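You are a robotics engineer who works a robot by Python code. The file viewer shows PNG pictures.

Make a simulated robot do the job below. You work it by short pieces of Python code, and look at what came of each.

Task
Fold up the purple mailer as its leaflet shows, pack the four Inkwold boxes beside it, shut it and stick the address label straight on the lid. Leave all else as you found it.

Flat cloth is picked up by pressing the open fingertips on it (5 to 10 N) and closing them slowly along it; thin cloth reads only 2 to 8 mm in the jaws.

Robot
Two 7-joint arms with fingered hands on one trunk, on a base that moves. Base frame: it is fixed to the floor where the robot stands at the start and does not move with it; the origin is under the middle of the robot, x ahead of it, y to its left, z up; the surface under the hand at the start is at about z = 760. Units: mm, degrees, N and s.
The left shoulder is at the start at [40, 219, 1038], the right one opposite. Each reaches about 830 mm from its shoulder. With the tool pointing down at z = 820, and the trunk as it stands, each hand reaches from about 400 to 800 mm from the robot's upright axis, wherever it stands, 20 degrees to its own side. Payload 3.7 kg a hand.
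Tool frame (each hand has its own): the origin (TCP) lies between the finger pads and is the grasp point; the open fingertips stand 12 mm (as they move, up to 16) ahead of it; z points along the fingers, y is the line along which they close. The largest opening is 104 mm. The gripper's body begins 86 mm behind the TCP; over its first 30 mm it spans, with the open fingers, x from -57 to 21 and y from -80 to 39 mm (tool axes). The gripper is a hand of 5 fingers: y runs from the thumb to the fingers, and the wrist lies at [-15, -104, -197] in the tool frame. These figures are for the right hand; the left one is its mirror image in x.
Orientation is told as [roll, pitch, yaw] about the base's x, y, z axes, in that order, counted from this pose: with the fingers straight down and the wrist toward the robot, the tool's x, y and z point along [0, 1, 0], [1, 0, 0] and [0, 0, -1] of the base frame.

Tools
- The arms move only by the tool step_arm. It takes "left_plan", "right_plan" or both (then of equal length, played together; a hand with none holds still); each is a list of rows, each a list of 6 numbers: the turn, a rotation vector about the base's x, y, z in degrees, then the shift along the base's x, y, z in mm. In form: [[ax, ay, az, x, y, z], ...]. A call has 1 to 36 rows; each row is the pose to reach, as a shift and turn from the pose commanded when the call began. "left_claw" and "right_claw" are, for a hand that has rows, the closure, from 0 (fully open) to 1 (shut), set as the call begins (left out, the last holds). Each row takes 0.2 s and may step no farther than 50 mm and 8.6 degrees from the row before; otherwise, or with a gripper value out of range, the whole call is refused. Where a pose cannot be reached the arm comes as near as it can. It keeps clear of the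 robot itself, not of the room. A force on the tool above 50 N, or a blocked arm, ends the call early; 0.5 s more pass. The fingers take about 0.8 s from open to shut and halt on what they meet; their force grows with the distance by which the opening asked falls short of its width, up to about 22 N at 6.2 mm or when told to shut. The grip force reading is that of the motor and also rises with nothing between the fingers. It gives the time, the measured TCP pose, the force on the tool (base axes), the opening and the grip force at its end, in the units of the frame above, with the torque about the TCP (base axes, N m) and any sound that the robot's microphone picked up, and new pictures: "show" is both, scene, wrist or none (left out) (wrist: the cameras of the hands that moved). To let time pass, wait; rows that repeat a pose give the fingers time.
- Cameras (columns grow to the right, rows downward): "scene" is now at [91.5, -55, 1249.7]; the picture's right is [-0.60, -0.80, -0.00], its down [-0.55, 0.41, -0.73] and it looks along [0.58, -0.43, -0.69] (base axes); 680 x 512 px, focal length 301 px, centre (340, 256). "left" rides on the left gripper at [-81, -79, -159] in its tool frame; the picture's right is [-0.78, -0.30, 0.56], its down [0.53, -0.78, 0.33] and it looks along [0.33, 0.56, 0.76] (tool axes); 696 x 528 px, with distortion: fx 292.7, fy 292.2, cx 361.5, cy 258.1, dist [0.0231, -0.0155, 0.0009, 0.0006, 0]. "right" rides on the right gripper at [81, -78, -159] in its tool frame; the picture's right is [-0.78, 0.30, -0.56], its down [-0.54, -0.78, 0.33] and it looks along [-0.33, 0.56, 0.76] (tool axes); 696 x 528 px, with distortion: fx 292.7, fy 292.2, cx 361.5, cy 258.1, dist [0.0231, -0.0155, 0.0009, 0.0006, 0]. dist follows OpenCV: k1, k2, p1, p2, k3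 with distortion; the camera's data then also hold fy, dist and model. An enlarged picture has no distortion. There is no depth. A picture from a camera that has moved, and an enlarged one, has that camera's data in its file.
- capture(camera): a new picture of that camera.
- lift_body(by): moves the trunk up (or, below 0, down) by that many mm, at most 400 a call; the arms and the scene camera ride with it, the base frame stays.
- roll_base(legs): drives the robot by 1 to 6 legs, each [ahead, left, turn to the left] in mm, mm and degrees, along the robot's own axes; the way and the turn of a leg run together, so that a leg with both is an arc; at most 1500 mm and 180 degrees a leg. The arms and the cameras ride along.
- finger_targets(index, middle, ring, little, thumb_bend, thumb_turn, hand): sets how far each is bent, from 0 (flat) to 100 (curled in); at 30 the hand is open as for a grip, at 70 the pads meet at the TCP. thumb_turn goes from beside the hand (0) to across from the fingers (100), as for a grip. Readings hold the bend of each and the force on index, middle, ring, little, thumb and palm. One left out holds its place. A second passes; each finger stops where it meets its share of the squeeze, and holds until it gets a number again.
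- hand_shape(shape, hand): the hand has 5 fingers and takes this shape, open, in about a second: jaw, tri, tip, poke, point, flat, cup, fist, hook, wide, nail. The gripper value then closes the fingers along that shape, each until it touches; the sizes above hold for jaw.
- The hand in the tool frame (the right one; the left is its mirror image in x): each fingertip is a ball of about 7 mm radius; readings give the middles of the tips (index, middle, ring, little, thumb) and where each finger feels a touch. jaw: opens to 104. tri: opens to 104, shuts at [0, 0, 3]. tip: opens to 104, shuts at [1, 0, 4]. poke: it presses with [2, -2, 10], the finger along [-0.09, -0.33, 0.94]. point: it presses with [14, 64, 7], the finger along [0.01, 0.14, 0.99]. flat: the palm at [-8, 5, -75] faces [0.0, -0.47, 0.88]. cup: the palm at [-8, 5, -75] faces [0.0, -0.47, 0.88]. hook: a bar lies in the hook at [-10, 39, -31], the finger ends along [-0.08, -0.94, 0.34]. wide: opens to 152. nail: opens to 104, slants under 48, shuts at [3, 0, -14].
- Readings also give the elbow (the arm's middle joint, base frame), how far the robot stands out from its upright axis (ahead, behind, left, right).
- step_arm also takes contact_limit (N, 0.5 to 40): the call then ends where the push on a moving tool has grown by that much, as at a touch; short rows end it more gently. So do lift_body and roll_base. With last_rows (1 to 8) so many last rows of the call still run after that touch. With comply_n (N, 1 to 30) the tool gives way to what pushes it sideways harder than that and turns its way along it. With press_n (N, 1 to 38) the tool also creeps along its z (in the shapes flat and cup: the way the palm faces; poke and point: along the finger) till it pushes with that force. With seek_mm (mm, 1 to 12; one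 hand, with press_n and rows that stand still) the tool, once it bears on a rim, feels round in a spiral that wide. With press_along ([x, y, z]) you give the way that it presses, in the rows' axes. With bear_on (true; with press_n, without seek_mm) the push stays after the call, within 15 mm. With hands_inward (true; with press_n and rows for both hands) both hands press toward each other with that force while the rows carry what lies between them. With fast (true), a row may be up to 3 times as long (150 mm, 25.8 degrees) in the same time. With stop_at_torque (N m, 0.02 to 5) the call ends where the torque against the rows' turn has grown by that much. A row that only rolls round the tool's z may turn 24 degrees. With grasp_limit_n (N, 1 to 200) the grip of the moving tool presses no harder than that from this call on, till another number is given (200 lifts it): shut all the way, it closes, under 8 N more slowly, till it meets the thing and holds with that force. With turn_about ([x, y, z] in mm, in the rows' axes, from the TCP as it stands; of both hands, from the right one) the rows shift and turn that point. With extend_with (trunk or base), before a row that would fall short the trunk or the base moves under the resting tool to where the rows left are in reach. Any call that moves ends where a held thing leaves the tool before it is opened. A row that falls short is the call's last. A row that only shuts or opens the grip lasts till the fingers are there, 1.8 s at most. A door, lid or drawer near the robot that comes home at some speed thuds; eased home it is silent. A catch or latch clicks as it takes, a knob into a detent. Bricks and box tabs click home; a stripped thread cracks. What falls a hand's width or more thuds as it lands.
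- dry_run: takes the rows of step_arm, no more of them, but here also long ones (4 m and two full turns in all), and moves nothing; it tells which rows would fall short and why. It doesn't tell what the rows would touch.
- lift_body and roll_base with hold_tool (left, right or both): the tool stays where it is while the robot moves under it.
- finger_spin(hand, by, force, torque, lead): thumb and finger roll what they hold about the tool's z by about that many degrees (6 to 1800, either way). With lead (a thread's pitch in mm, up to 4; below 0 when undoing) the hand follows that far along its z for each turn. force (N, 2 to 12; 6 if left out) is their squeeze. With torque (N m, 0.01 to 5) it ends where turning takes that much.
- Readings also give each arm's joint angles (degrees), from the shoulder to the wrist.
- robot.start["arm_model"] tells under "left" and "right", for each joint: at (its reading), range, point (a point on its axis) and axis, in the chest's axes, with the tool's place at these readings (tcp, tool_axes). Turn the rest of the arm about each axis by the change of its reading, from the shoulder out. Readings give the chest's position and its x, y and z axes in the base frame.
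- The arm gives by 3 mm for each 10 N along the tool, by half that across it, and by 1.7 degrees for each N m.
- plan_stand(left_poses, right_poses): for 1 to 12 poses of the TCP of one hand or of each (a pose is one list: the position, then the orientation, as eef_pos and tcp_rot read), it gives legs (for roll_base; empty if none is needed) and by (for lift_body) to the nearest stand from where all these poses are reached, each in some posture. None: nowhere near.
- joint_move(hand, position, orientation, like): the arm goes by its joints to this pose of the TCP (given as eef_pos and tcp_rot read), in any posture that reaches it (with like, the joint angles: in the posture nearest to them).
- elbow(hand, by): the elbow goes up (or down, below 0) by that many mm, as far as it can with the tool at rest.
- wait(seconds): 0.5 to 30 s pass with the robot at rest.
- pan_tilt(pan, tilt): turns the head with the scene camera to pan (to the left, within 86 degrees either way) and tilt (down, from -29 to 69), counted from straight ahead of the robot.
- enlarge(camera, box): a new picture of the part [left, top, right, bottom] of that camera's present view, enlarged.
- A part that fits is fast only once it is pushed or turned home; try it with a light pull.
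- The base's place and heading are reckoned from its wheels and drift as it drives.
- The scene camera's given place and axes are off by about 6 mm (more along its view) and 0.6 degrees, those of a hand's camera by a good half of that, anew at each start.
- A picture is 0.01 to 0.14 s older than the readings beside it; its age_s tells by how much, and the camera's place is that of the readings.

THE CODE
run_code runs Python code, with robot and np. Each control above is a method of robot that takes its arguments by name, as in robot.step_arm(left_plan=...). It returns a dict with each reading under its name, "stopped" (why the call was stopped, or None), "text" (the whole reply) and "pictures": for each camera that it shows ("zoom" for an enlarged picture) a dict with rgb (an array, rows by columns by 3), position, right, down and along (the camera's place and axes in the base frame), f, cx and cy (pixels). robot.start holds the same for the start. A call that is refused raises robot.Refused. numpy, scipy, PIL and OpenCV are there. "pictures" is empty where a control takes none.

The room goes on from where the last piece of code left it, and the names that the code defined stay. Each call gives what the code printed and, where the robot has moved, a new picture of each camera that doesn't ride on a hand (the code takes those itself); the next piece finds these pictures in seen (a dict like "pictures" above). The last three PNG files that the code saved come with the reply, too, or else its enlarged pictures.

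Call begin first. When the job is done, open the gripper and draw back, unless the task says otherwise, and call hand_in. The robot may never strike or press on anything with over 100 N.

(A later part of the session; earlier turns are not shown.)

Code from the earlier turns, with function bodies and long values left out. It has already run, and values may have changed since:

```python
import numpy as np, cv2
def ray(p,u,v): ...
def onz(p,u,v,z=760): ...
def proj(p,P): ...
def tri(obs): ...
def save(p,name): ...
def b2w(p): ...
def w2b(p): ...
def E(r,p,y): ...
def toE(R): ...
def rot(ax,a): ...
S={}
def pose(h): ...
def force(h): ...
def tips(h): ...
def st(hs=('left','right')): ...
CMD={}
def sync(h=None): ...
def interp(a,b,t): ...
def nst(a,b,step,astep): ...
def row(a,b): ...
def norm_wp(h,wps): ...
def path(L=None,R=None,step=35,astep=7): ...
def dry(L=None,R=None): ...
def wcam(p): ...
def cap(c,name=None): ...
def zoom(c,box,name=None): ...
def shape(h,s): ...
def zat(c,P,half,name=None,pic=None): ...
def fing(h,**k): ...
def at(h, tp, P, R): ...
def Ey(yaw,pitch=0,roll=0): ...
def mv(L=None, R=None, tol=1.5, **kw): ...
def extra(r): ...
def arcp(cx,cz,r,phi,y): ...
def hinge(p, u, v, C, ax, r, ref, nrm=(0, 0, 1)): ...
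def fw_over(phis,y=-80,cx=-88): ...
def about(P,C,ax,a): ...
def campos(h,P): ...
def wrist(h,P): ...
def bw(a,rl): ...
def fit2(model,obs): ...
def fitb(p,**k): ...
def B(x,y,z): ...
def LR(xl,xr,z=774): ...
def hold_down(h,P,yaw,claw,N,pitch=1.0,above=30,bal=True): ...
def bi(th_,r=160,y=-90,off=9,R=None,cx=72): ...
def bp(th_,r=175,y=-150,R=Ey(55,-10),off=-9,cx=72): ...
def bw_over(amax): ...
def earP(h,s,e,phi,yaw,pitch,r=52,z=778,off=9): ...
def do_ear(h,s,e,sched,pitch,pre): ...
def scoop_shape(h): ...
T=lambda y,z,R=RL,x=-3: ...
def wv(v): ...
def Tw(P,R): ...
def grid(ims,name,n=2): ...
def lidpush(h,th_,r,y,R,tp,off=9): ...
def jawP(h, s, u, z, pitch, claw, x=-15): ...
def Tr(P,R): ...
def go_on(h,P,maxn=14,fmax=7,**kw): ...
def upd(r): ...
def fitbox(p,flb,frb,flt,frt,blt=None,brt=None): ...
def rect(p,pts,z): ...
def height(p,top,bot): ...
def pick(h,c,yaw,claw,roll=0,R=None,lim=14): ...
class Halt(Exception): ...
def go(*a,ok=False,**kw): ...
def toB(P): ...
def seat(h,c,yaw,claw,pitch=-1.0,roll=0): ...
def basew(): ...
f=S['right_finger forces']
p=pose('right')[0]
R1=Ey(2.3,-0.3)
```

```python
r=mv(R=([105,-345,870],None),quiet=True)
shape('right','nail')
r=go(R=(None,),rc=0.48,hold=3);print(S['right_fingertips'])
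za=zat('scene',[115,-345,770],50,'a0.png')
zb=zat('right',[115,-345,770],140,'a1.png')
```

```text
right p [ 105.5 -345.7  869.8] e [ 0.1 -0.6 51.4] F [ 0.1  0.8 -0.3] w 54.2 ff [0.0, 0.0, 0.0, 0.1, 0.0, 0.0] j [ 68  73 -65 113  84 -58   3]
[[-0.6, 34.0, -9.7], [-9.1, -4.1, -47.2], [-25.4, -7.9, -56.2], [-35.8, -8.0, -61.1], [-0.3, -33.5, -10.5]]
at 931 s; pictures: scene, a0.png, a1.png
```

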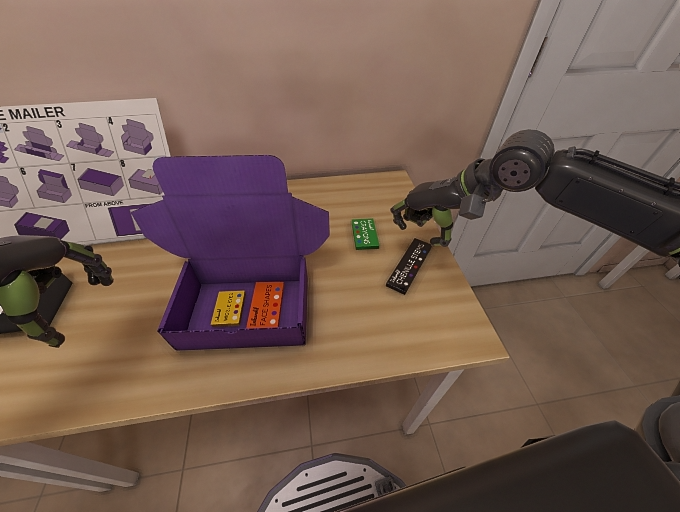

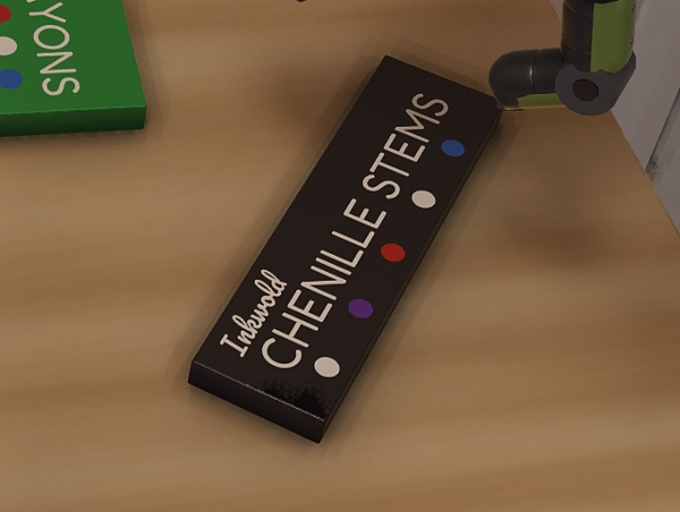

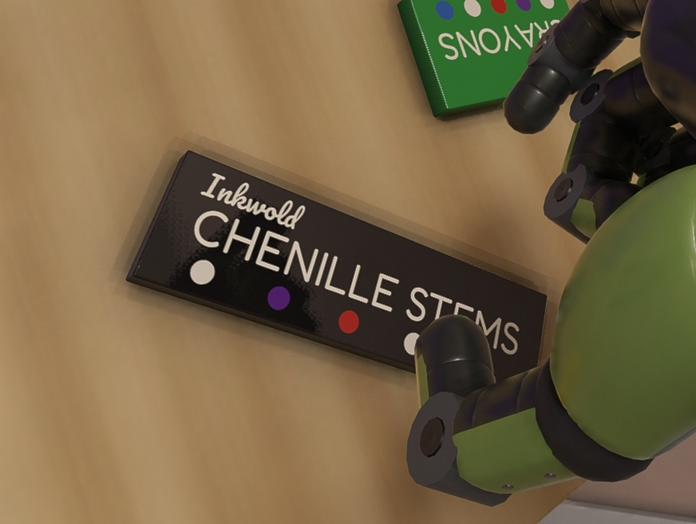

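```python
print(rect(za,[(193,361),(387,55),(503,103),(325,420)],772))
a=onz(zb,189,151,772);b=onz(zb,134,278,772);c=onz(zb,547,295,772)
print(a,b,c,(b+c)/2,np.degrees(np.arctan2(*(c-a)[1::-1])))
cb=(b+c)/2; yb=np.degrees(np.arctan2(*(c-a)[1::-1]))+90
R=Ey(yb,0)
r=mv(R=([cb[0],cb[1],782],R),rc=0.44,hold=1,step=25)
print(tips('right'))
r=go(R=([cb[0],cb[1],752],R),step=3,contact_limit=2.5,quiet=True)
r=go(R=(None,),hold=3,press_n=3)
print(tips('right'))
za=zat('scene',[cb[0],cb[1],775],45,'a0.png')
```

```text
(array([ 127.8, -351.1]), np.float64(156.7), np.float64(43.3), np.float64(-31.4))
[  64.61 -294.58  772.  ] [  41.47 -333.43  772.  ] [ 202.98 -378.39  772.  ] [ 122.23 -355.91  772.  ] -31.2020575407218
right p [ 121.9 -356.   782.5] e [-0.3 -0.1 59. ] F [ 0.1 -0.4  1. ] w 58.2 ff [0.0, 0.0, 0.1, 0.0, 0.0, 0.0] j [ 58  70 -68 103  87 -48 -16]
[[ 140.22 -324.77  789.26]
 [ 127.3  -364.11  829.74]
 [ 139.27 -375.75  838.82]
 [ 148.1  -381.18  843.77]
 [ 103.27 -387.62  789.24]]
  >> right_touch: [[3.0, 34.5, 2.6], -, -, -, [-2.7, -35.7, 1.5]]
right p [ 123.9 -354.5  762.6] e [-0.4  0.  59. ] F [-0.3  0.4  1.5] w 58.0 ff [0.8, 0.1, 0.0, 0.0, 1.3, 0.0] j [ 58  69 -71 102  87 -45 -17]
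[[ 142.27 -323.33  769.3 ]
 [ 129.33 -362.57  809.86]
 [ 141.29 -374.19  818.98]
 [ 150.13 -379.62  823.95]
 [ 105.33 -386.18  769.4 ]]
at 936 s; pictures: scene, a0.png
```

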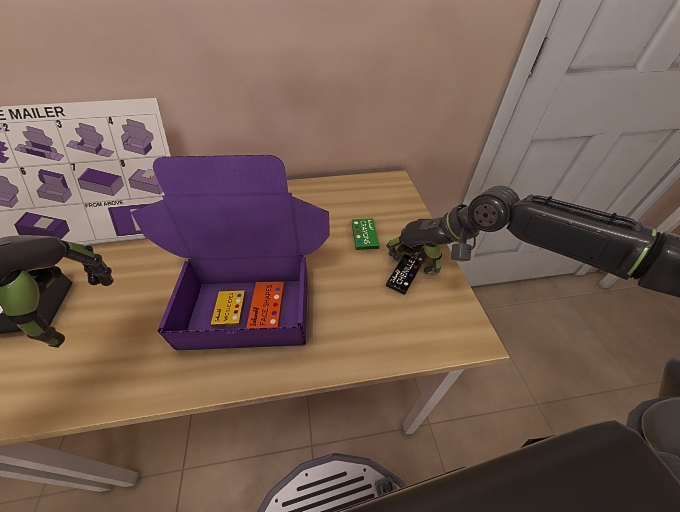

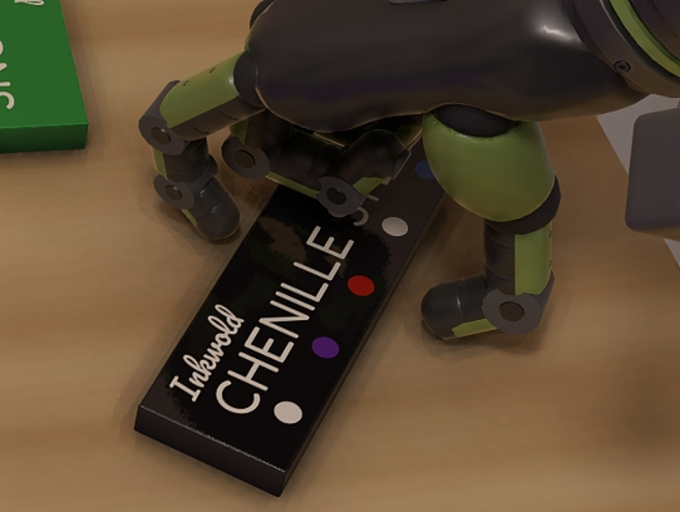

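```python
r=go(R=(None,),rc=1.0,hold=9,press_n=3,grasp_limit_n=5)
print(tips('right'),S['right_fingertips'])
za=zat('scene',[cb[0],cb[1],775],40,'a0.png')
p=pose('right')[0]
r=go(R=(p+[0,0,9],None),step=4.5,hold=1,ok=True)
zb=zat('scene',[cb[0],cb[1],775],40,'a1.png')
for i in range(3):
    r=upd(robot.wait(seconds=1.5));print(S['time'],S['right_touch'],S['right_gripper_width'],S['right_finger forces'],S['right_fingertips'][0],S['right_fingertips'][4],r['stopped'])
zc=zat('scene',[cb[0],cb[1],775],40,'a2.png')
```

```text
>> right_touch: [[1.3, 21.9, -11.9], -, -, -, [0.4, -22.0, -10.0]]
right p [ 121.8 -355.7  759.8] e [-0.4 -0.2 59. ] F [ 0.2 -0.7  4.2] w 40.7 ff [4.9, 0.0, 0.0, 0.0, 5.4, 0.1] j [ 58  69 -71 101  87 -45 -17]
[[ 134.9  -331.68  774.39]
 [ 127.81 -362.12  816.95]
 [ 139.72 -373.27  824.05]
 [ 148.77 -379.31  828.93]
 [ 107.4  -378.98  775.5 ]] [[1.1, 27.4, -14.5], [-8.8, -2.2, -57.1], [-24.8, -5.6, -64.1], [-35.7, -6.1, -68.9], [0.3, -27.3, -15.8]]
  >> right_touch: [[-2.9, 23.8, -8.2], -, -, -, [-2.9, -21.8, -7.7]]
right p [ 123.5 -356.2  768.5] e [-0.3 -0.1 59. ] F [ 0.1  0.6 -0.6] w 40.6 ff [3.4, 0.0, 0.0, 0.1, 3.4, 0.0] j [ 58  69 -71 102  87 -46 -17]
942.3 [[-2.2, 22.1, -8.9], None, None, None, [-0.5, -22.7, -7.5]] 39.4 [3.9, 0.0, 0.0, 0.0, 3.7, 0.0] [0.4, 26.3, -13.5] [2.3, -28.3, -14.7] None
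943.8 [[-1.8, 22.3, -8.2], None, None, None, [0.3, -23.7, -8.4]] 39.4 [3.7, 0.0, 0.1, 0.0, 3.7, 0.0] [0.4, 26.3, -13.5] [2.3, -28.3, -14.7] None
945.3 [[-1.8, 22.2, -8.7], None, None, None, [-0.6, -23.2, -8.8]] 39.4 [3.8, 0.0, 0.0, 0.0, 3.8, 0.0] [0.4, 26.3, -13.5] [2.3, -28.3, -14.7] None
at 945 s; pictures: scene, a0.png, a1.png, a2.png
```

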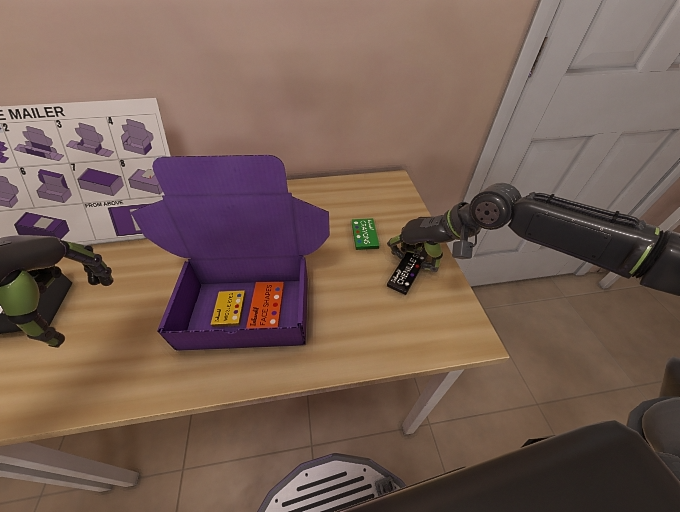

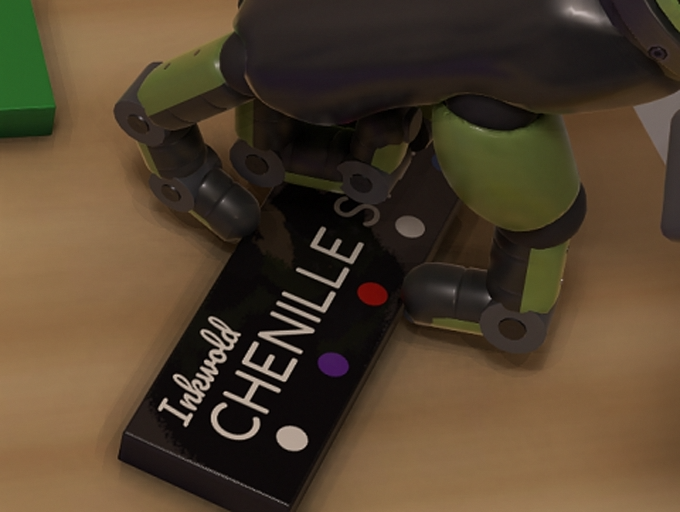

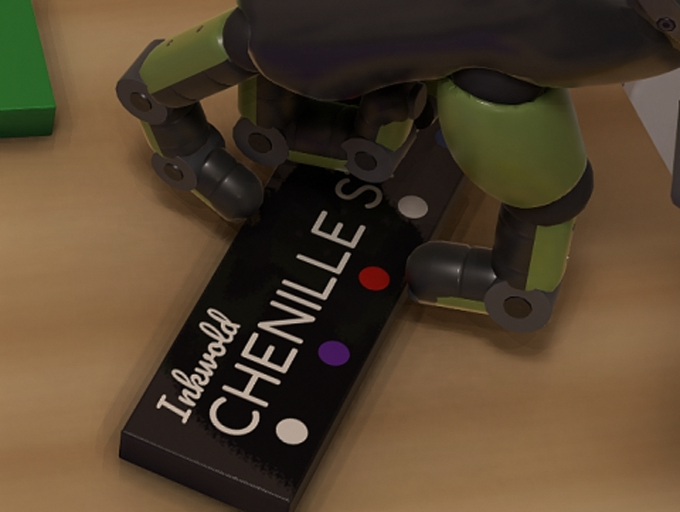

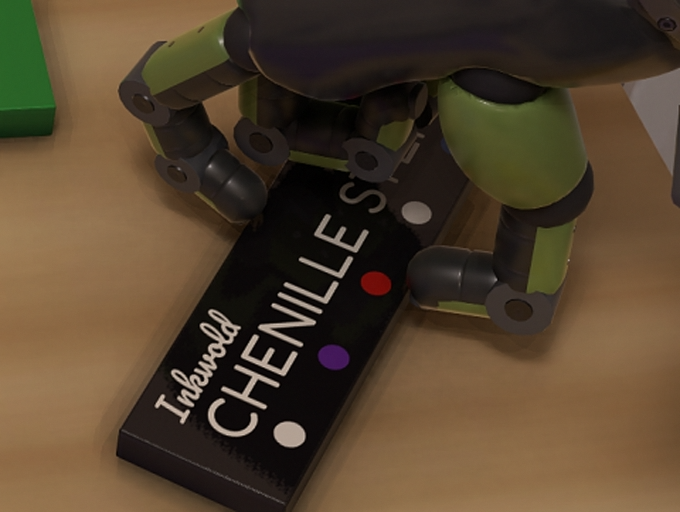

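```python
r=go(R=(CMD['right'][0]+[0,0,-7],None),step=3,quiet=True)
r=go(R=(None,),rc=0.42,hold=4,quiet=True)
r=mv(R=([cb[0],cb[1],850],None),quiet=True)
shape('right','tri')
r=go(R=(None,),rc=0.38,hold=3)
za=zat('scene',[160,-315,770],65,'a0.png')
zb=zat('right',[125,-345,770],160,'a1.png')
```

```text
right p [ 123.4 -355.4  849.5] e [-0.2 -0.2 58.9] F [-0.9 -0.3 -0.8] w 64.6 ff [0.0, 0.1, 0.0, 0.1, 0.0, 0.0] j [ 66  71 -65 105  91 -58 -14]
at 952 s; pictures: scene, a0.png, a1.png
```

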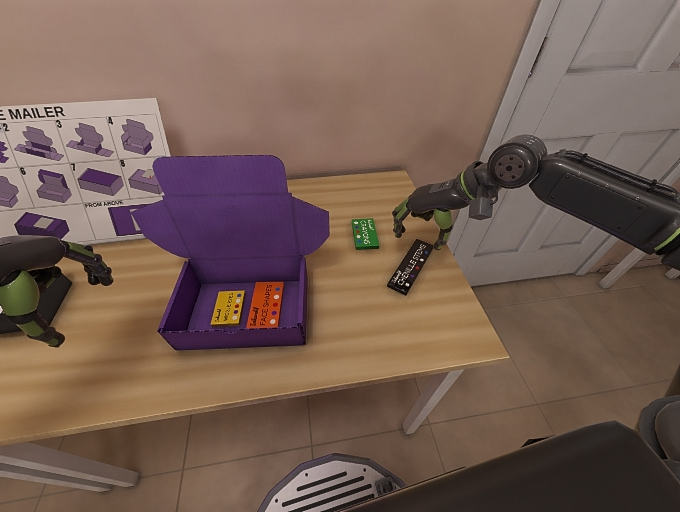

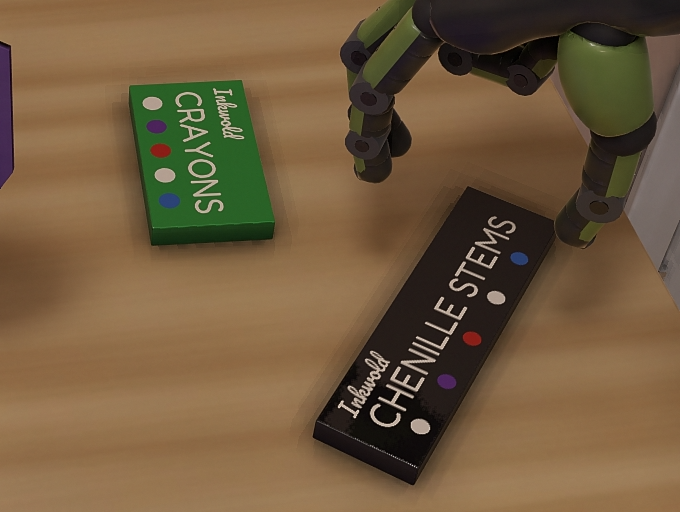

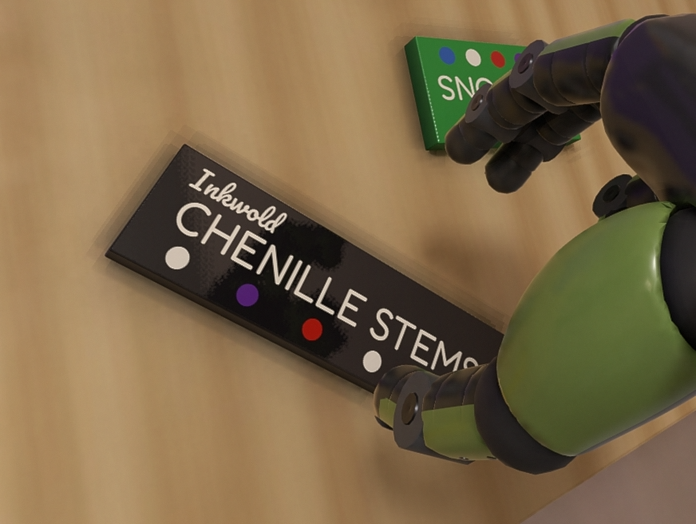

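```python
rb=rect(za,[(315,421),(467,186),(560,222),(417,466)],772);print(rb)
a=onz(zb,185,145,772);b=onz(zb,108,254,772);print(a,b,onz(za,315,421,772),onz(za,417,466,772))
cb=rb[0]+[-5,-4.5]; yb=rb[3]+90
d=np.array([np.cos(np.radians(yb)),np.sin(np.radians(yb))])
seat('right',cb+3*d,yb,0.40,pitch=-0.4)
def close(h,lim=7,N=4):
    K=lambda w:{('L' if h=='left' else 'R'):w}
    ck={('lc' if h=='left' else 'rc'):1.0}
    kw=dict(press_n=N) if N else {}
    for i in range(4):
        r=go(**K((None,)),**ck,hold=4 if i==0 else 1,grasp_limit_n=lim,quiet=True,**kw)
        f=S[h+'_finger forces']
        if f[0]>1.2 and f[1]>1.2 and f[4]>0.65*lim: break
    print('closed',S['time'],S[h+'_touch'],f,S[h+'_gripper_width'],tips(h)[[0,1,4],2],pose(h)[0])
close('right')
p=pose('right')[0]
r=go(R=[(p+[0,0,5],None),([120,-345,p[2]+5],Ey(4,-.4)),([120,-345,p[2]+1],Ey(4,-.4))],step=10,astep=5,ok=True)
za=zat('scene',[160,-315,770],65,'a0.png')
zb=cap('right','a1.png')
```

```text
(array([ 125.9, -353.7]), np.float64(157.4), np.float64(43.9), np.float64(-32.2))
[  63.73 -298.05  772.  ] [  39.6  -337.08  772.  ] [  70.27 -293.01  772.  ] [  48.32 -330.63  772.  ]
right p [ 121.9 -357.3  771.1] e [-0.3 -0.5 58. ] F [-0.5  0.   3.6] w 62.2 ff [0.0, 0.1, 0.1, 0.1, 3.5, 0.0] j [ 59  70 -71 103  86 -46 -15]
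[[ 136.05 -319.1   767.7 ]
 [ 150.02 -329.59  767.28]
 [ 139.38 -376.61  825.87]
 [ 148.19 -383.59  831.72]
 [ 101.74 -390.23  767.96]]
closed 960.1 [[10.8, 22.2, 9.0], [-9.1, 17.5, 4.2], None, None, [1.9, -30.3, 7.4]] [4.2, 1.5, 0.0, 0.0, 4.8, 0.1] 40.1 [768.13 768.55 767.7 ] [ 123.45 -356.97  771.6 ]
  >> right_touch: [[9.8, 20.3, 8.0], [-7.8, 17.4, 3.4], -, -, [0.3, -27.0, 2.2]]
right p [ 119.4 -343.4  771.6] e [-0.2 -0.2  3.9] F [0.2 0.2 2.3] w 37.2 ff [6.5, 2.9, 0.0, 0.0, 7.0, 0.0] j [ 54  62 -68 118  37 -73  69]
at 963 s; pictures: scene, a0.png, a1.png
```

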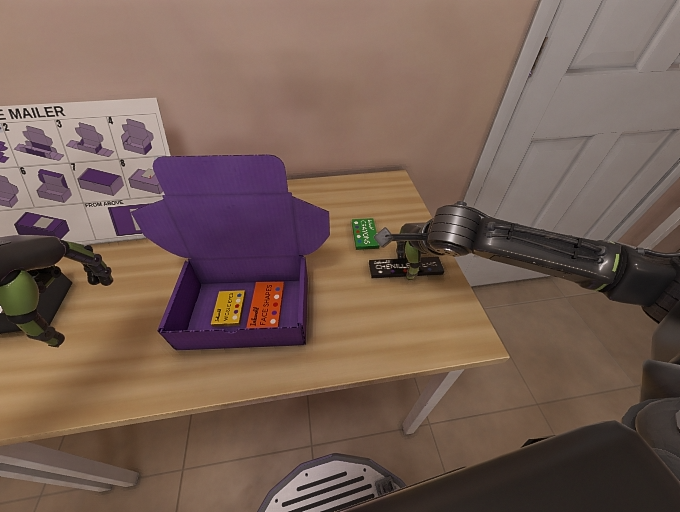

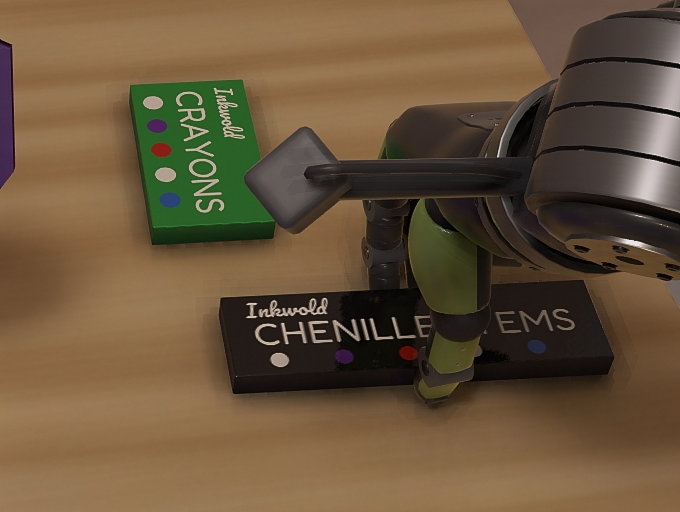

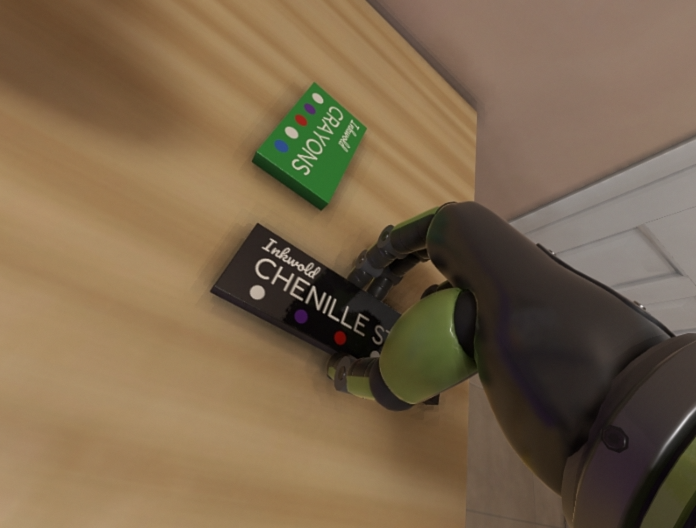

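```python
r=go(R=(None,),rc=0.5,hold=3,quiet=True)
r=go(R=(None,),hold=3,press_n=4,quiet=True)
close('right')
p=pose('right')[0]
R0=Ey(4,-.4)
r=go(R=[(p+[0,0,8],None),(p+[8,0,18],None),([218,-340,p[2]+18],R0)],step=22,quiet=True)
sync('right')
# left end (tool +x, W +y) stays high: roll about W x by +4.6 deg
Rt=rot([np.cos(np.radians(4)),np.sin(np.radians(4)),0],4.6)@R0 if True else None
r=go(R=([218,-340,p[2]+7.5],Rt),step=5)
r=go(R=(None,),rc=0.45,hold=3)
za=zat('scene',[215,-325,770],55,'a0.png')
zb=cap('right','a1.png')
```

```text
closed 967.2 [[8.9, 21.9, 3.6], [-8.8, 23.2, 5.9], None, None, [1.5, -24.6, 4.8]] [2.2, 5.4, 0.1, 0.0, 9.8, 0.1] 40.1 [767.88 767.91 768.6 ] [ 118.9 -343.4  771.3]
  >> right_touch: [[8.3, 21.0, 4.1], [-7.8, 22.3, 3.8], -, -, [-0.7, -23.2, 2.9]]
right p [ 218.5 -338.7  779.8] e [4.5 0.4 0.3] F [0.4 0.  0.3] w 39.7 ff [2.1, 4.1, 0.1, 0.1, 6.1, 0.0] j [ 58  53 -63  95  44 -67  58]
right p [ 218.8 -339.4  779.5] e [4.4 0.4 0.3] F [-0.5  1.2  0.2] w 57.2 ff [0.0, 0.0, 0.0, 0.0, 0.1, 0.0] j [ 58  53 -63  95  44 -67  58]
at 972 s; pictures: scene, a0.png, a1.png
```

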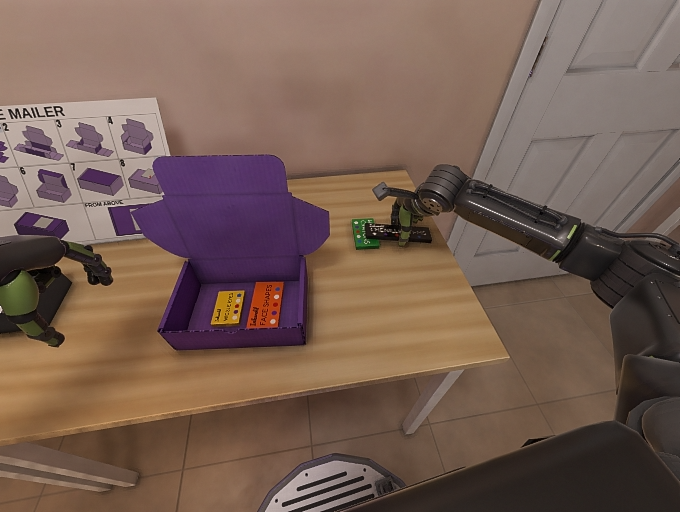

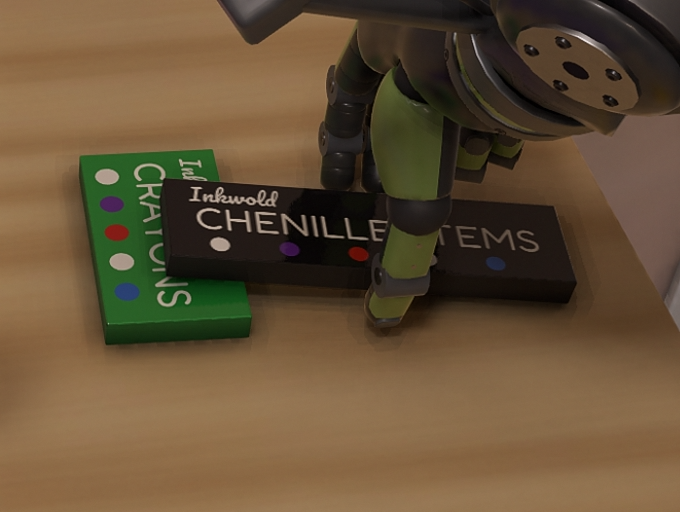

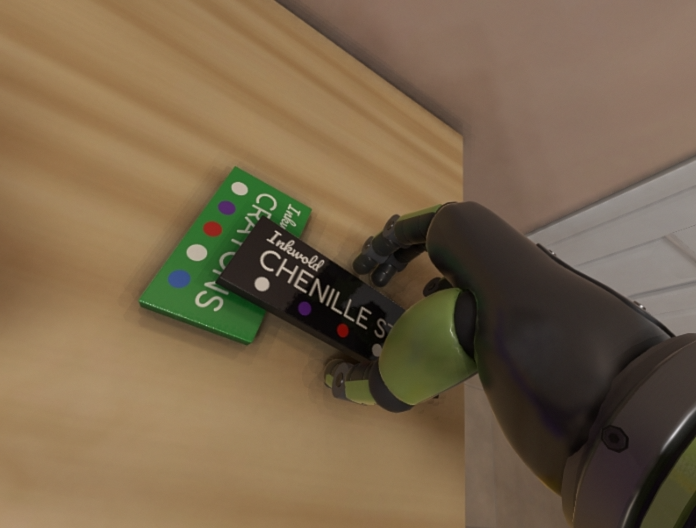

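```python
print(R0, S['right_tcp_rot'])
import types
used=set()
for k,v in list(globals().items()):
    if isinstance(v,types.FunctionType):
        def names(c):
            s=set(c.co_names)
            for x in c.co_consts:
                if isinstance(x,types.CodeType): s|=names(x)
            return s
        used|={n for n in names(v.__code__) if n in globals() and not isinstance(globals()[n],(types.FunctionType,types.ModuleType))}
print(sorted(used))
```

```text
[[-0.07  1.    0.01]
 [ 1.    0.07  0.  ]
 [ 0.    0.01 -1.  ]] [4.4, 0.4, -32.0]
['BA', 'BC', 'CMD', 'Halt', 'INN', 'IX', 'P0', 'R', 'R0', 'RL', 'RR', 'RW', 'Rf', 'Rot', 'S', 'TH', 'WO', 'ix', 'mL', 'mR', 'robot', 'th']
at 972 s; pictures: none, as the robot has not moved
```

```python
R0=np.array([[0,1,0],[1,0,0],[0,0,-1.]])
sync('right');sync('left');st()
print(rect(za,[(160,178),(554,205),(578,283),(167,255)],778))
Rg=E(5,-0.4,0.3)
p=pose('right')[0]
r=mv(R=([p[0]+2,p[1],779],Rg),quiet=True)
r=go(R=([p[0]+2,p[1],765],Rg),step=2,contact_limit=2.5)
print(tips('right'))
r=go(R=(pose('right')[0]+[0,0,1.5],Rg),quiet=True)
close('right',lim=8,N=0)
za=zat('scene',[215,-335,770],45,'a0.png')
zb=zat('right',[215,-335,775],110,'a1.png')
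```

```text
left p [-103.4  140.6  949.9] e [-0.2  0.  -3.6] F [-0.2 -0.7  0.2] w 74.4 ff [0.0, 0.0, 0.1, 0.0, 0.0, 0.0] j [ 89  79 -71 135  80 -74  40]
right p [ 218.8 -339.4  779.5] e [4.4 0.4 0.3] F [-0.5  1.2  0.2] w 57.2 ff [0.0, 0.0, 0.0, 0.0, 0.1, 0.0] j [ 58  53 -63  95  44 -67  58]
(array([ 223. , -333.6]), np.float64(156.4), np.float64(44.1), np.float64(84.2))
  >> right_touch: [-, [-12.6, 34.7, 12.1], -, -, -]
right p [ 220.1 -338.6  772.1] e [ 5.  -0.7  0.4] F [ 0.1 -0.1  0.9] w 57.0 ff [0.0, 0.8, 0.1, 0.0, 0.0, 0.1] j [ 58  53 -65  94  43 -64  60]
STOPPED: stopped in row 6 (right hand): the force on the tool changed by as much as was asked; the commanded pose now lies on the row's line, as far along as the tool got
[[ 254.66 -328.69  768.85]
 [ 254.51 -347.33  767.32]
 [ 213.03 -368.76  826.  ]
 [ 211.65 -379.84  830.83]
 [ 182.12 -338.79  768.53]]
closed 976.2 [[8.9, 20.8, 4.1], [-9.2, 21.2, 3.7], None, None, [0.1, -24.2, 3.1]] [3.8, 3.4, 0.0, 0.0, 7.3, 0.0] 39.3 [770.38 769.75 769.88] [ 220.88 -338.92  773.6 ]
at 976 s; pictures: scene, a0.png, a1.png
```

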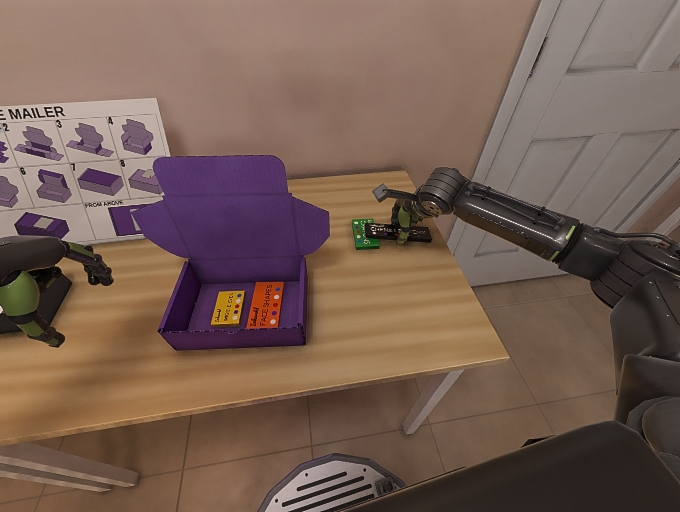

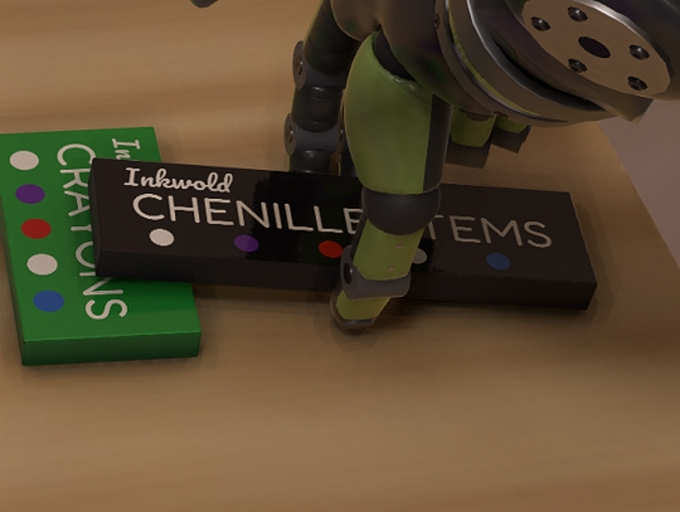

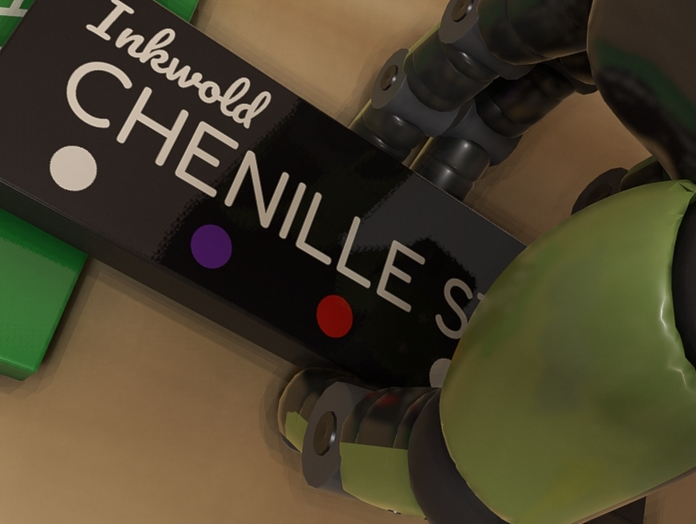

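```python
R1=Ey(2.3,-0.4)
p=pose('right')[0]
r=go(R=[(p+[0,0,8],None),(p+[0,0,18],R1)],step=6,quiet=True)
z1=zoom('right',[200,200,420,367],'a0.png')
r=go(R=[([110,-335,795],R1),([20,-300,830],R1),([-15,-260,868],R1),(B(-15,-150,870),R1),(B(0,-30,868),R1),(B(8,0,862),R1)],step=34)
sync('right')
z2=zoom('right',[200,200,420,367],'a1.png')
r=go(R=[(B(8,0,850),R1),(B(8,0,797),R1)],step=18)
sync('right')
r=go(R=(B(8,0,778),R1),step=4,contact_limit=2.5)
print(toB(pose('right')[0]))
za=zoom('scene',[145,235,325,370],'a2.png')
```

```text
>> right_touch: [[8.8, 19.9, 4.2], [-9.3, 20.8, 4.5], -, -, [0.2, -23.9, 3.7]]
right p [ 16.8 -15.8 861.5] e [ 0.1 -0.1  1.9] F [0.1 0.8 0.1] w 39.3 ff [3.8, 3.3, 0.1, 0.0, 7.2, 0.0] j [  87    4  -90   98   51 -101  104]
  >> right_touch: [[9.3, 20.8, 3.6], [-9.0, 20.8, 4.4], -, -, [0.1, -24.2, 3.5]]
right p [ 19.4  -8.  799.1] e [ 0.1 -0.6  2.5] F [1.  0.1 0.1] w 39.3 ff [3.9, 3.3, 0.0, 0.1, 7.3, 0.0] j [ 83   2 -97  95  46 -94 107]
  >> right_touch: [[8.9, 20.4, 3.8], [-9.2, 20.9, 4.4], -, -, [-0.2, -24.3, 3.1]]
right p [ 17.3 -10.9 786.9] e [ 0.1 -0.7  2.4] F [ 0.1 -0.5  0.8] w 39.2 ff [4.2, 4.0, 0.1, 0.0, 7.9, 0.0] j [ 82   2 -98  95  45 -94 107]
STOPPED: stopped in row 5 (right hand): the force on the tool changed by as much as was asked; the commanded pose now lies on the row's line, as far along as the tool got
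[  8.3   0.9 786.9]
at 985 s; pictures: scene, a0.png, a1.png, a2.png
```

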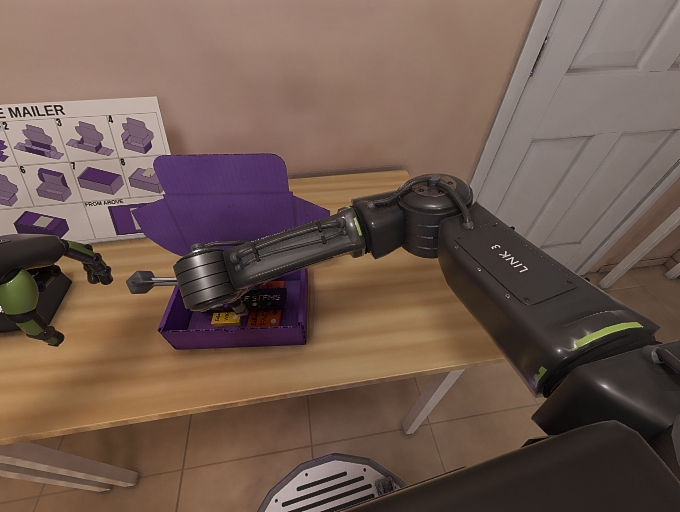

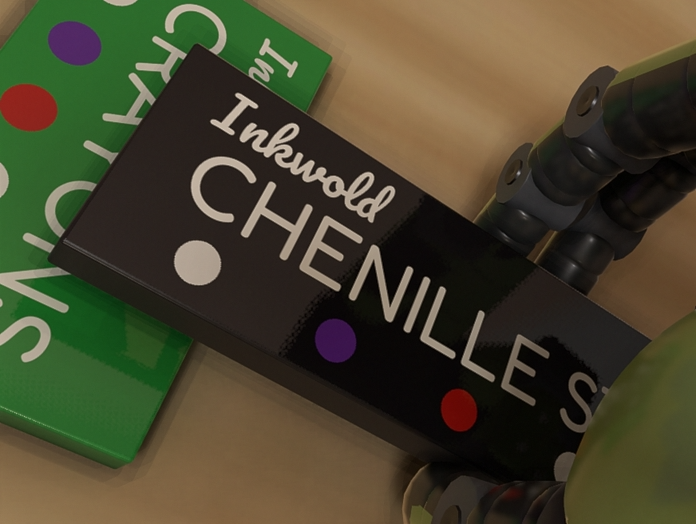

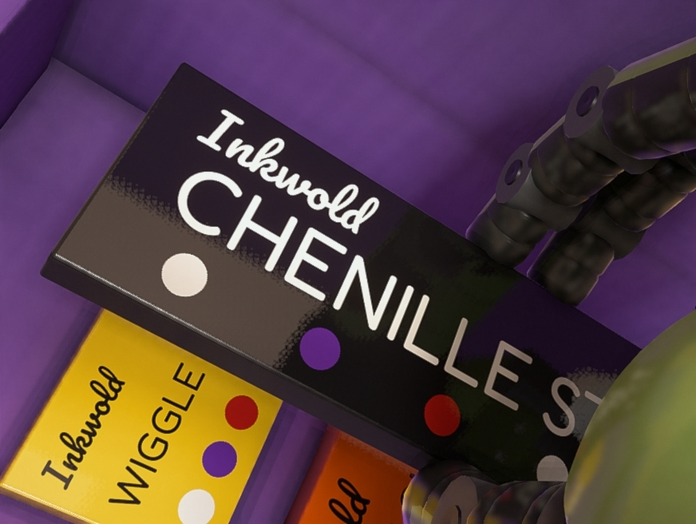

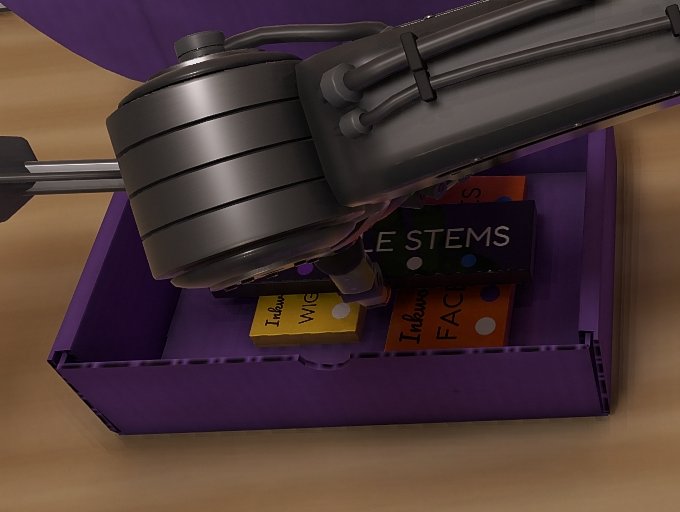

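```python
r=go(R=(None,),rc=0.54,hold=3)
r=go(R=[(CMD['right'][0]+[0,0,15],None)],step=5,quiet=True)
r=go(R=[(B(4,0,885),None),(B(-25,-160,890),Ey(5,0)),([0,-310,880],Ey(40,0)),([150,-320,860],Ey(85,0))],step=40,quiet=True)
r=mv(R=([224,-262,850],Ey(94,-.4)),rc=0.3)
za=zoom('scene',[145,235,325,370],'a0.png')
zb=zat('right',[224,-259,770],100,'a1.png')
zc=zat('scene',[224,-259,770],35,'a2.png')
```

```text
right p [ 17.2 -10.8 786.6] e [ 0.1 -0.6  2.4] F [ 0.  -0.2  1. ] w 46.8 ff [0.0, 0.0, 0.1, 0.0, 0.0, 0.1] j [ 82   2 -98  95  45 -94 107]
right p [ 224.4 -261.7  850.2] e [ 0.4  0.  94.3] F [-0.2  0.5  0. ] w 73.9 ff [0.1, 0.0, 0.0, 0.1, 0.0, 0.1] j [ 85  36 -84  52 119 -75 -68]
at 994 s; pictures: scene, a0.png, a1.png, a2.png
```

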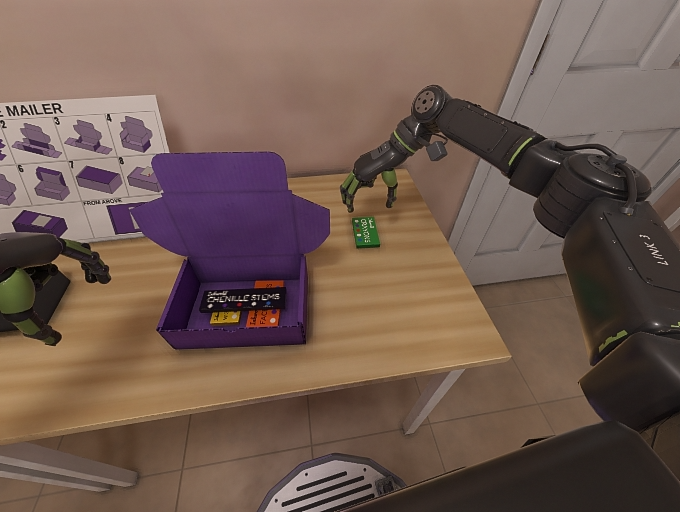

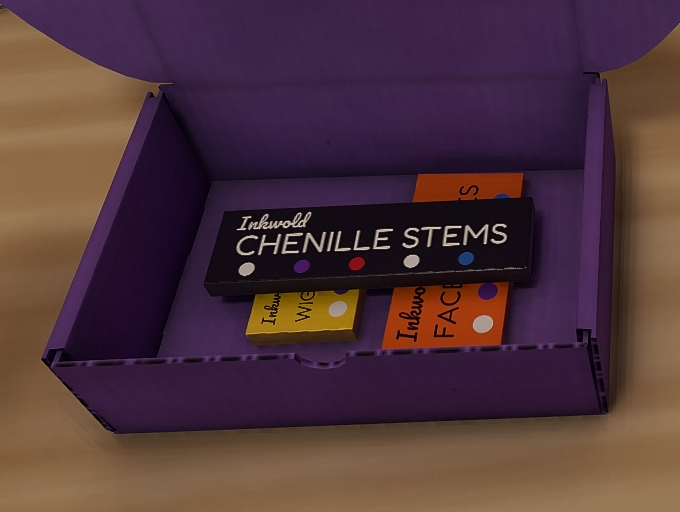

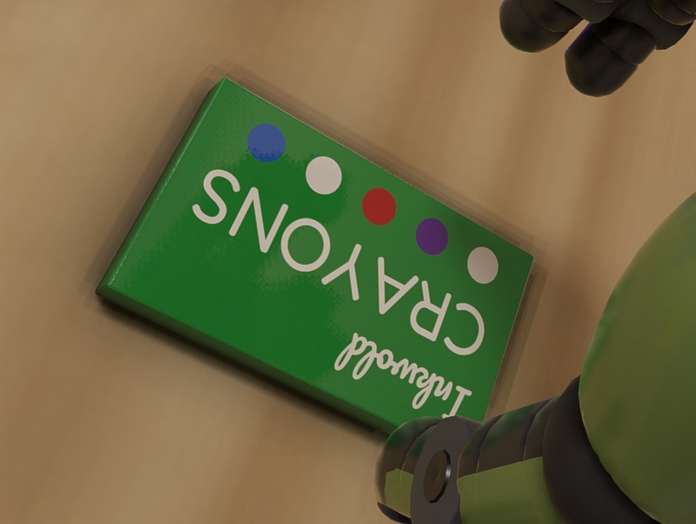

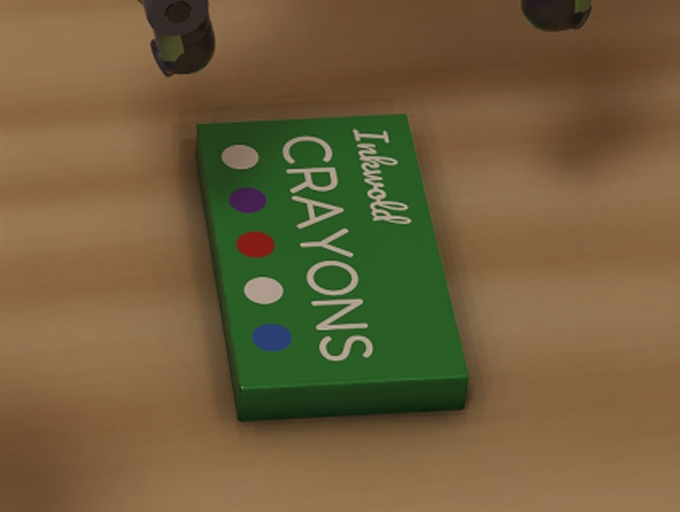

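```python
a=onz(zb,224,78,771);b=onz(zb,108,285,771);c=onz(zb,533,257,771)
cg=(b+c)/2; yg=np.degrees(np.arctan2(*(c-a)[1::-1]))+90; print(cg,yg,rect(zc,[(196,124),(407,114),(468,375),(239,387)],771))
seat('right',cg+[1,3,0],yg,0.3,pitch=-0.4)
close('right',lim=16,N=5)
p=pose('right')[0]
r=go(R=(p+[0,0,7],None),step=4,ok=True)
z1=zoom('right',[220,210,420,362],'a0.png');t1=S['time']
r=go(R=[([190,-330,p[2]+7],Ey(70,-.4)),([60,-320,p[2]+7],Ey(25,-.4)),([-10,-250,p[2]+7],Ey(2.3,-.4))],step=22,astep=6,ok=True)
z2=zoom('right',[220,210,420,362],'a1.png');print(S['time']-t1)
```

```text
[ 223.81 -260.32  771.  ] 94.63157379968848 (array([ 228.8, -255.7]), np.float64(96.3), np.float64(55.7), np.float64(4.5))
right p [ 225.2 -255.6  771.1] e [-0.3 -0.5 94.8] F [0.2 0.  3.3] w 70.4 ff [0.1, 3.0, 0.1, 0.0, 0.3, 0.0] j [ 77  34 -84  48 119 -69 -75]
[[ 212.73 -214.07  767.72]
 [ 231.13 -212.02  767.72]
 [ 250.17 -260.81  826.17]
 [ 261.21 -261.36  833.81]
 [ 229.76 -298.65  769.03]]
closed 1001.2 [[9.7, 27.6, 6.3], [-9.2, 25.5, 3.5], None, None, [1.0, -33.2, 5.2]] [7.3, 6.2, 0.0, 0.1, 16.5, 0.0] 49.8 [767.89 767.43 767.75] [ 225.03 -255.84  771.3 ]
  >> right_touch: [[8.9, 25.3, 4.4], [-8.9, 25.0, 3.9], -, -, [0.0, -31.6, 2.9]]
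right p [ 223.9 -256.5  776.4] e [-0.2 -0.3 94.7] F [ 0.9 -0.   0.2] w 49.4 ff [7.5, 8.0, 0.1, 0.1, 15.6, 0.0] j [ 78  34 -84  48 119 -69 -74]
  >> right_touch: [[9.0, 25.2, 4.2], [-8.9, 25.1, 2.2], -, -, [-0.1, -31.1, 2.6]]
right p [ -11.7 -249.7  776.4] e [-0.1 -0.5  2.7] F [-0.6  0.9 -0.2] w 48.9 ff [7.4, 7.9, 0.0, 0.1, 15.3, 0.0] j [ 70  47 -93 138  32 -97 102]
4.199999999999932
at 1006 s; pictures: scene, a0.png, a1.png
```

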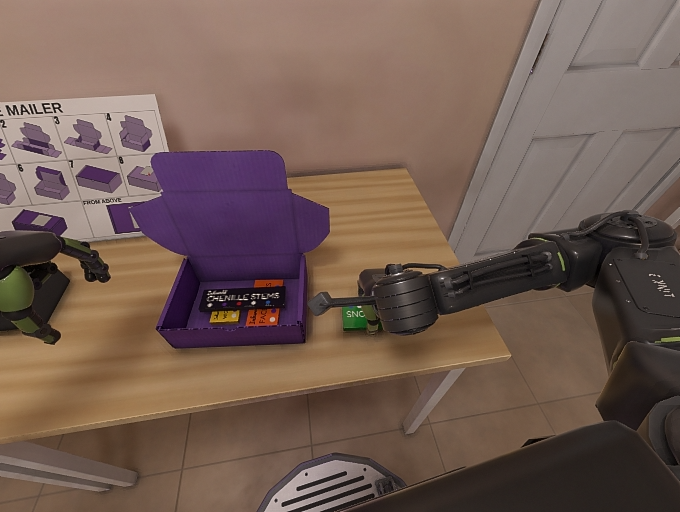

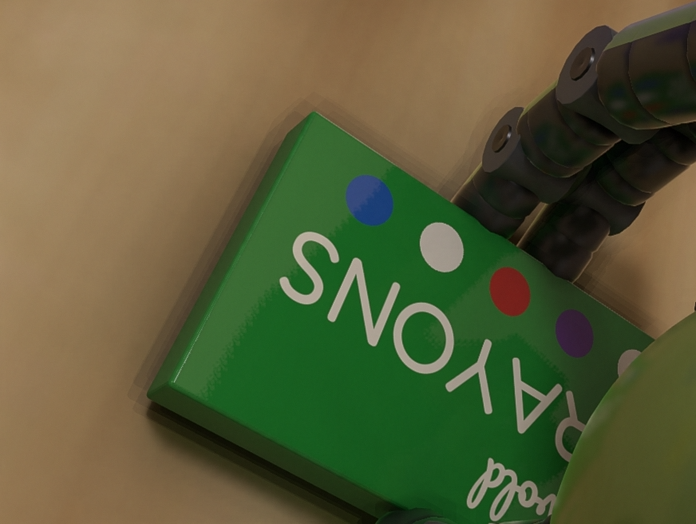

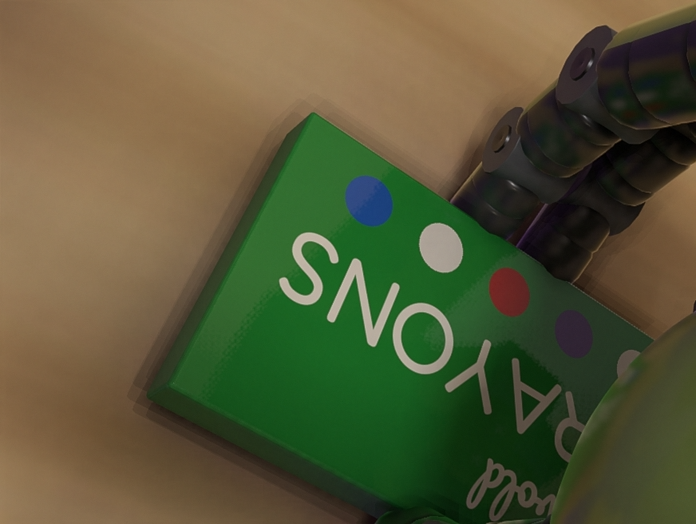

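```python
rk=rect(za,[(221,211),(535,197),(533,269),(203,282)],787);cbk=toB([*rk[0],787]);print(rk,cbk)
xb=float(np.clip(cbk[0]+1,5,11))
R1=Ey(2.3,-0.4);sync('right')
r=go(R=[([-12,-250,790],R1),([-15,-245,850],R1),([-15,-225,866],R1),(B(-15,-150,868),R1),(B(0,-30,866),R1),(B(xb,0,858),R1)],step=24)
sync('right')
r=go(R=[(B(xb,0,848),R1),(B(xb,0,809),R1)],step=14)
sync('right')
r=go(R=(B(xb,0,790),R1),step=4,contact_limit=2.5)
print(toB(pose('right')[0]))
zb=cap('right','a1.png')
```

```text
(array([21.1, -7.7]), np.float64(162.9), np.float64(43.9), np.float64(-87.1)) [ 12.2   4.  787. ]
  >> right_touch: [[9.0, 25.0, 3.5], [-9.5, 25.5, 3.6], -, -, [2.1, -30.2, 3.0]]
right p [ 20.3 -13.4 857.9] e [-0.1 -0.4  2.1] F [ 0.1 -0.5  0. ] w 48.9 ff [7.4, 8.1, 0.0, 0.0, 15.6, 0.0] j [  84    3  -86   97   48 -103  101]
  >> right_touch: [[9.3, 24.6, 4.6], [-9.0, 25.5, 3.5], -, -, [-0.9, -30.7, 2.8]]
right p [ 21.1 -10.4 807.5] e [-0.1 -0.5  2.1] F [ 0.   0.5 -0.8] w 47.5 ff [7.5, 8.4, 0.0, 0.0, 15.9, 0.0] j [ 86   2 -98  95  49 -94 107]
  >> right_touch: [[8.6, 25.0, 4.1], [-7.9, 25.3, 3.9], -, -, [-1.4, -30.9, 3.3]]
right p [ 20.6 -11.6 798.1] e [ 0.  -0.5  2.1] F [0.7 0.8 0.4] w 47.5 ff [7.8, 8.3, 0.0, 0.1, 15.8, 0.1] j [ 85   2 -98  95  48 -93 108]
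STOPPED: stopped in row 5 (right hand): the force on the tool changed by as much as was asked; the commanded pose now lies on the row's line, as far along as the tool got
[ 11.6   0.1 798.1]
at 1014 s; pictures: scene, a1.png
```

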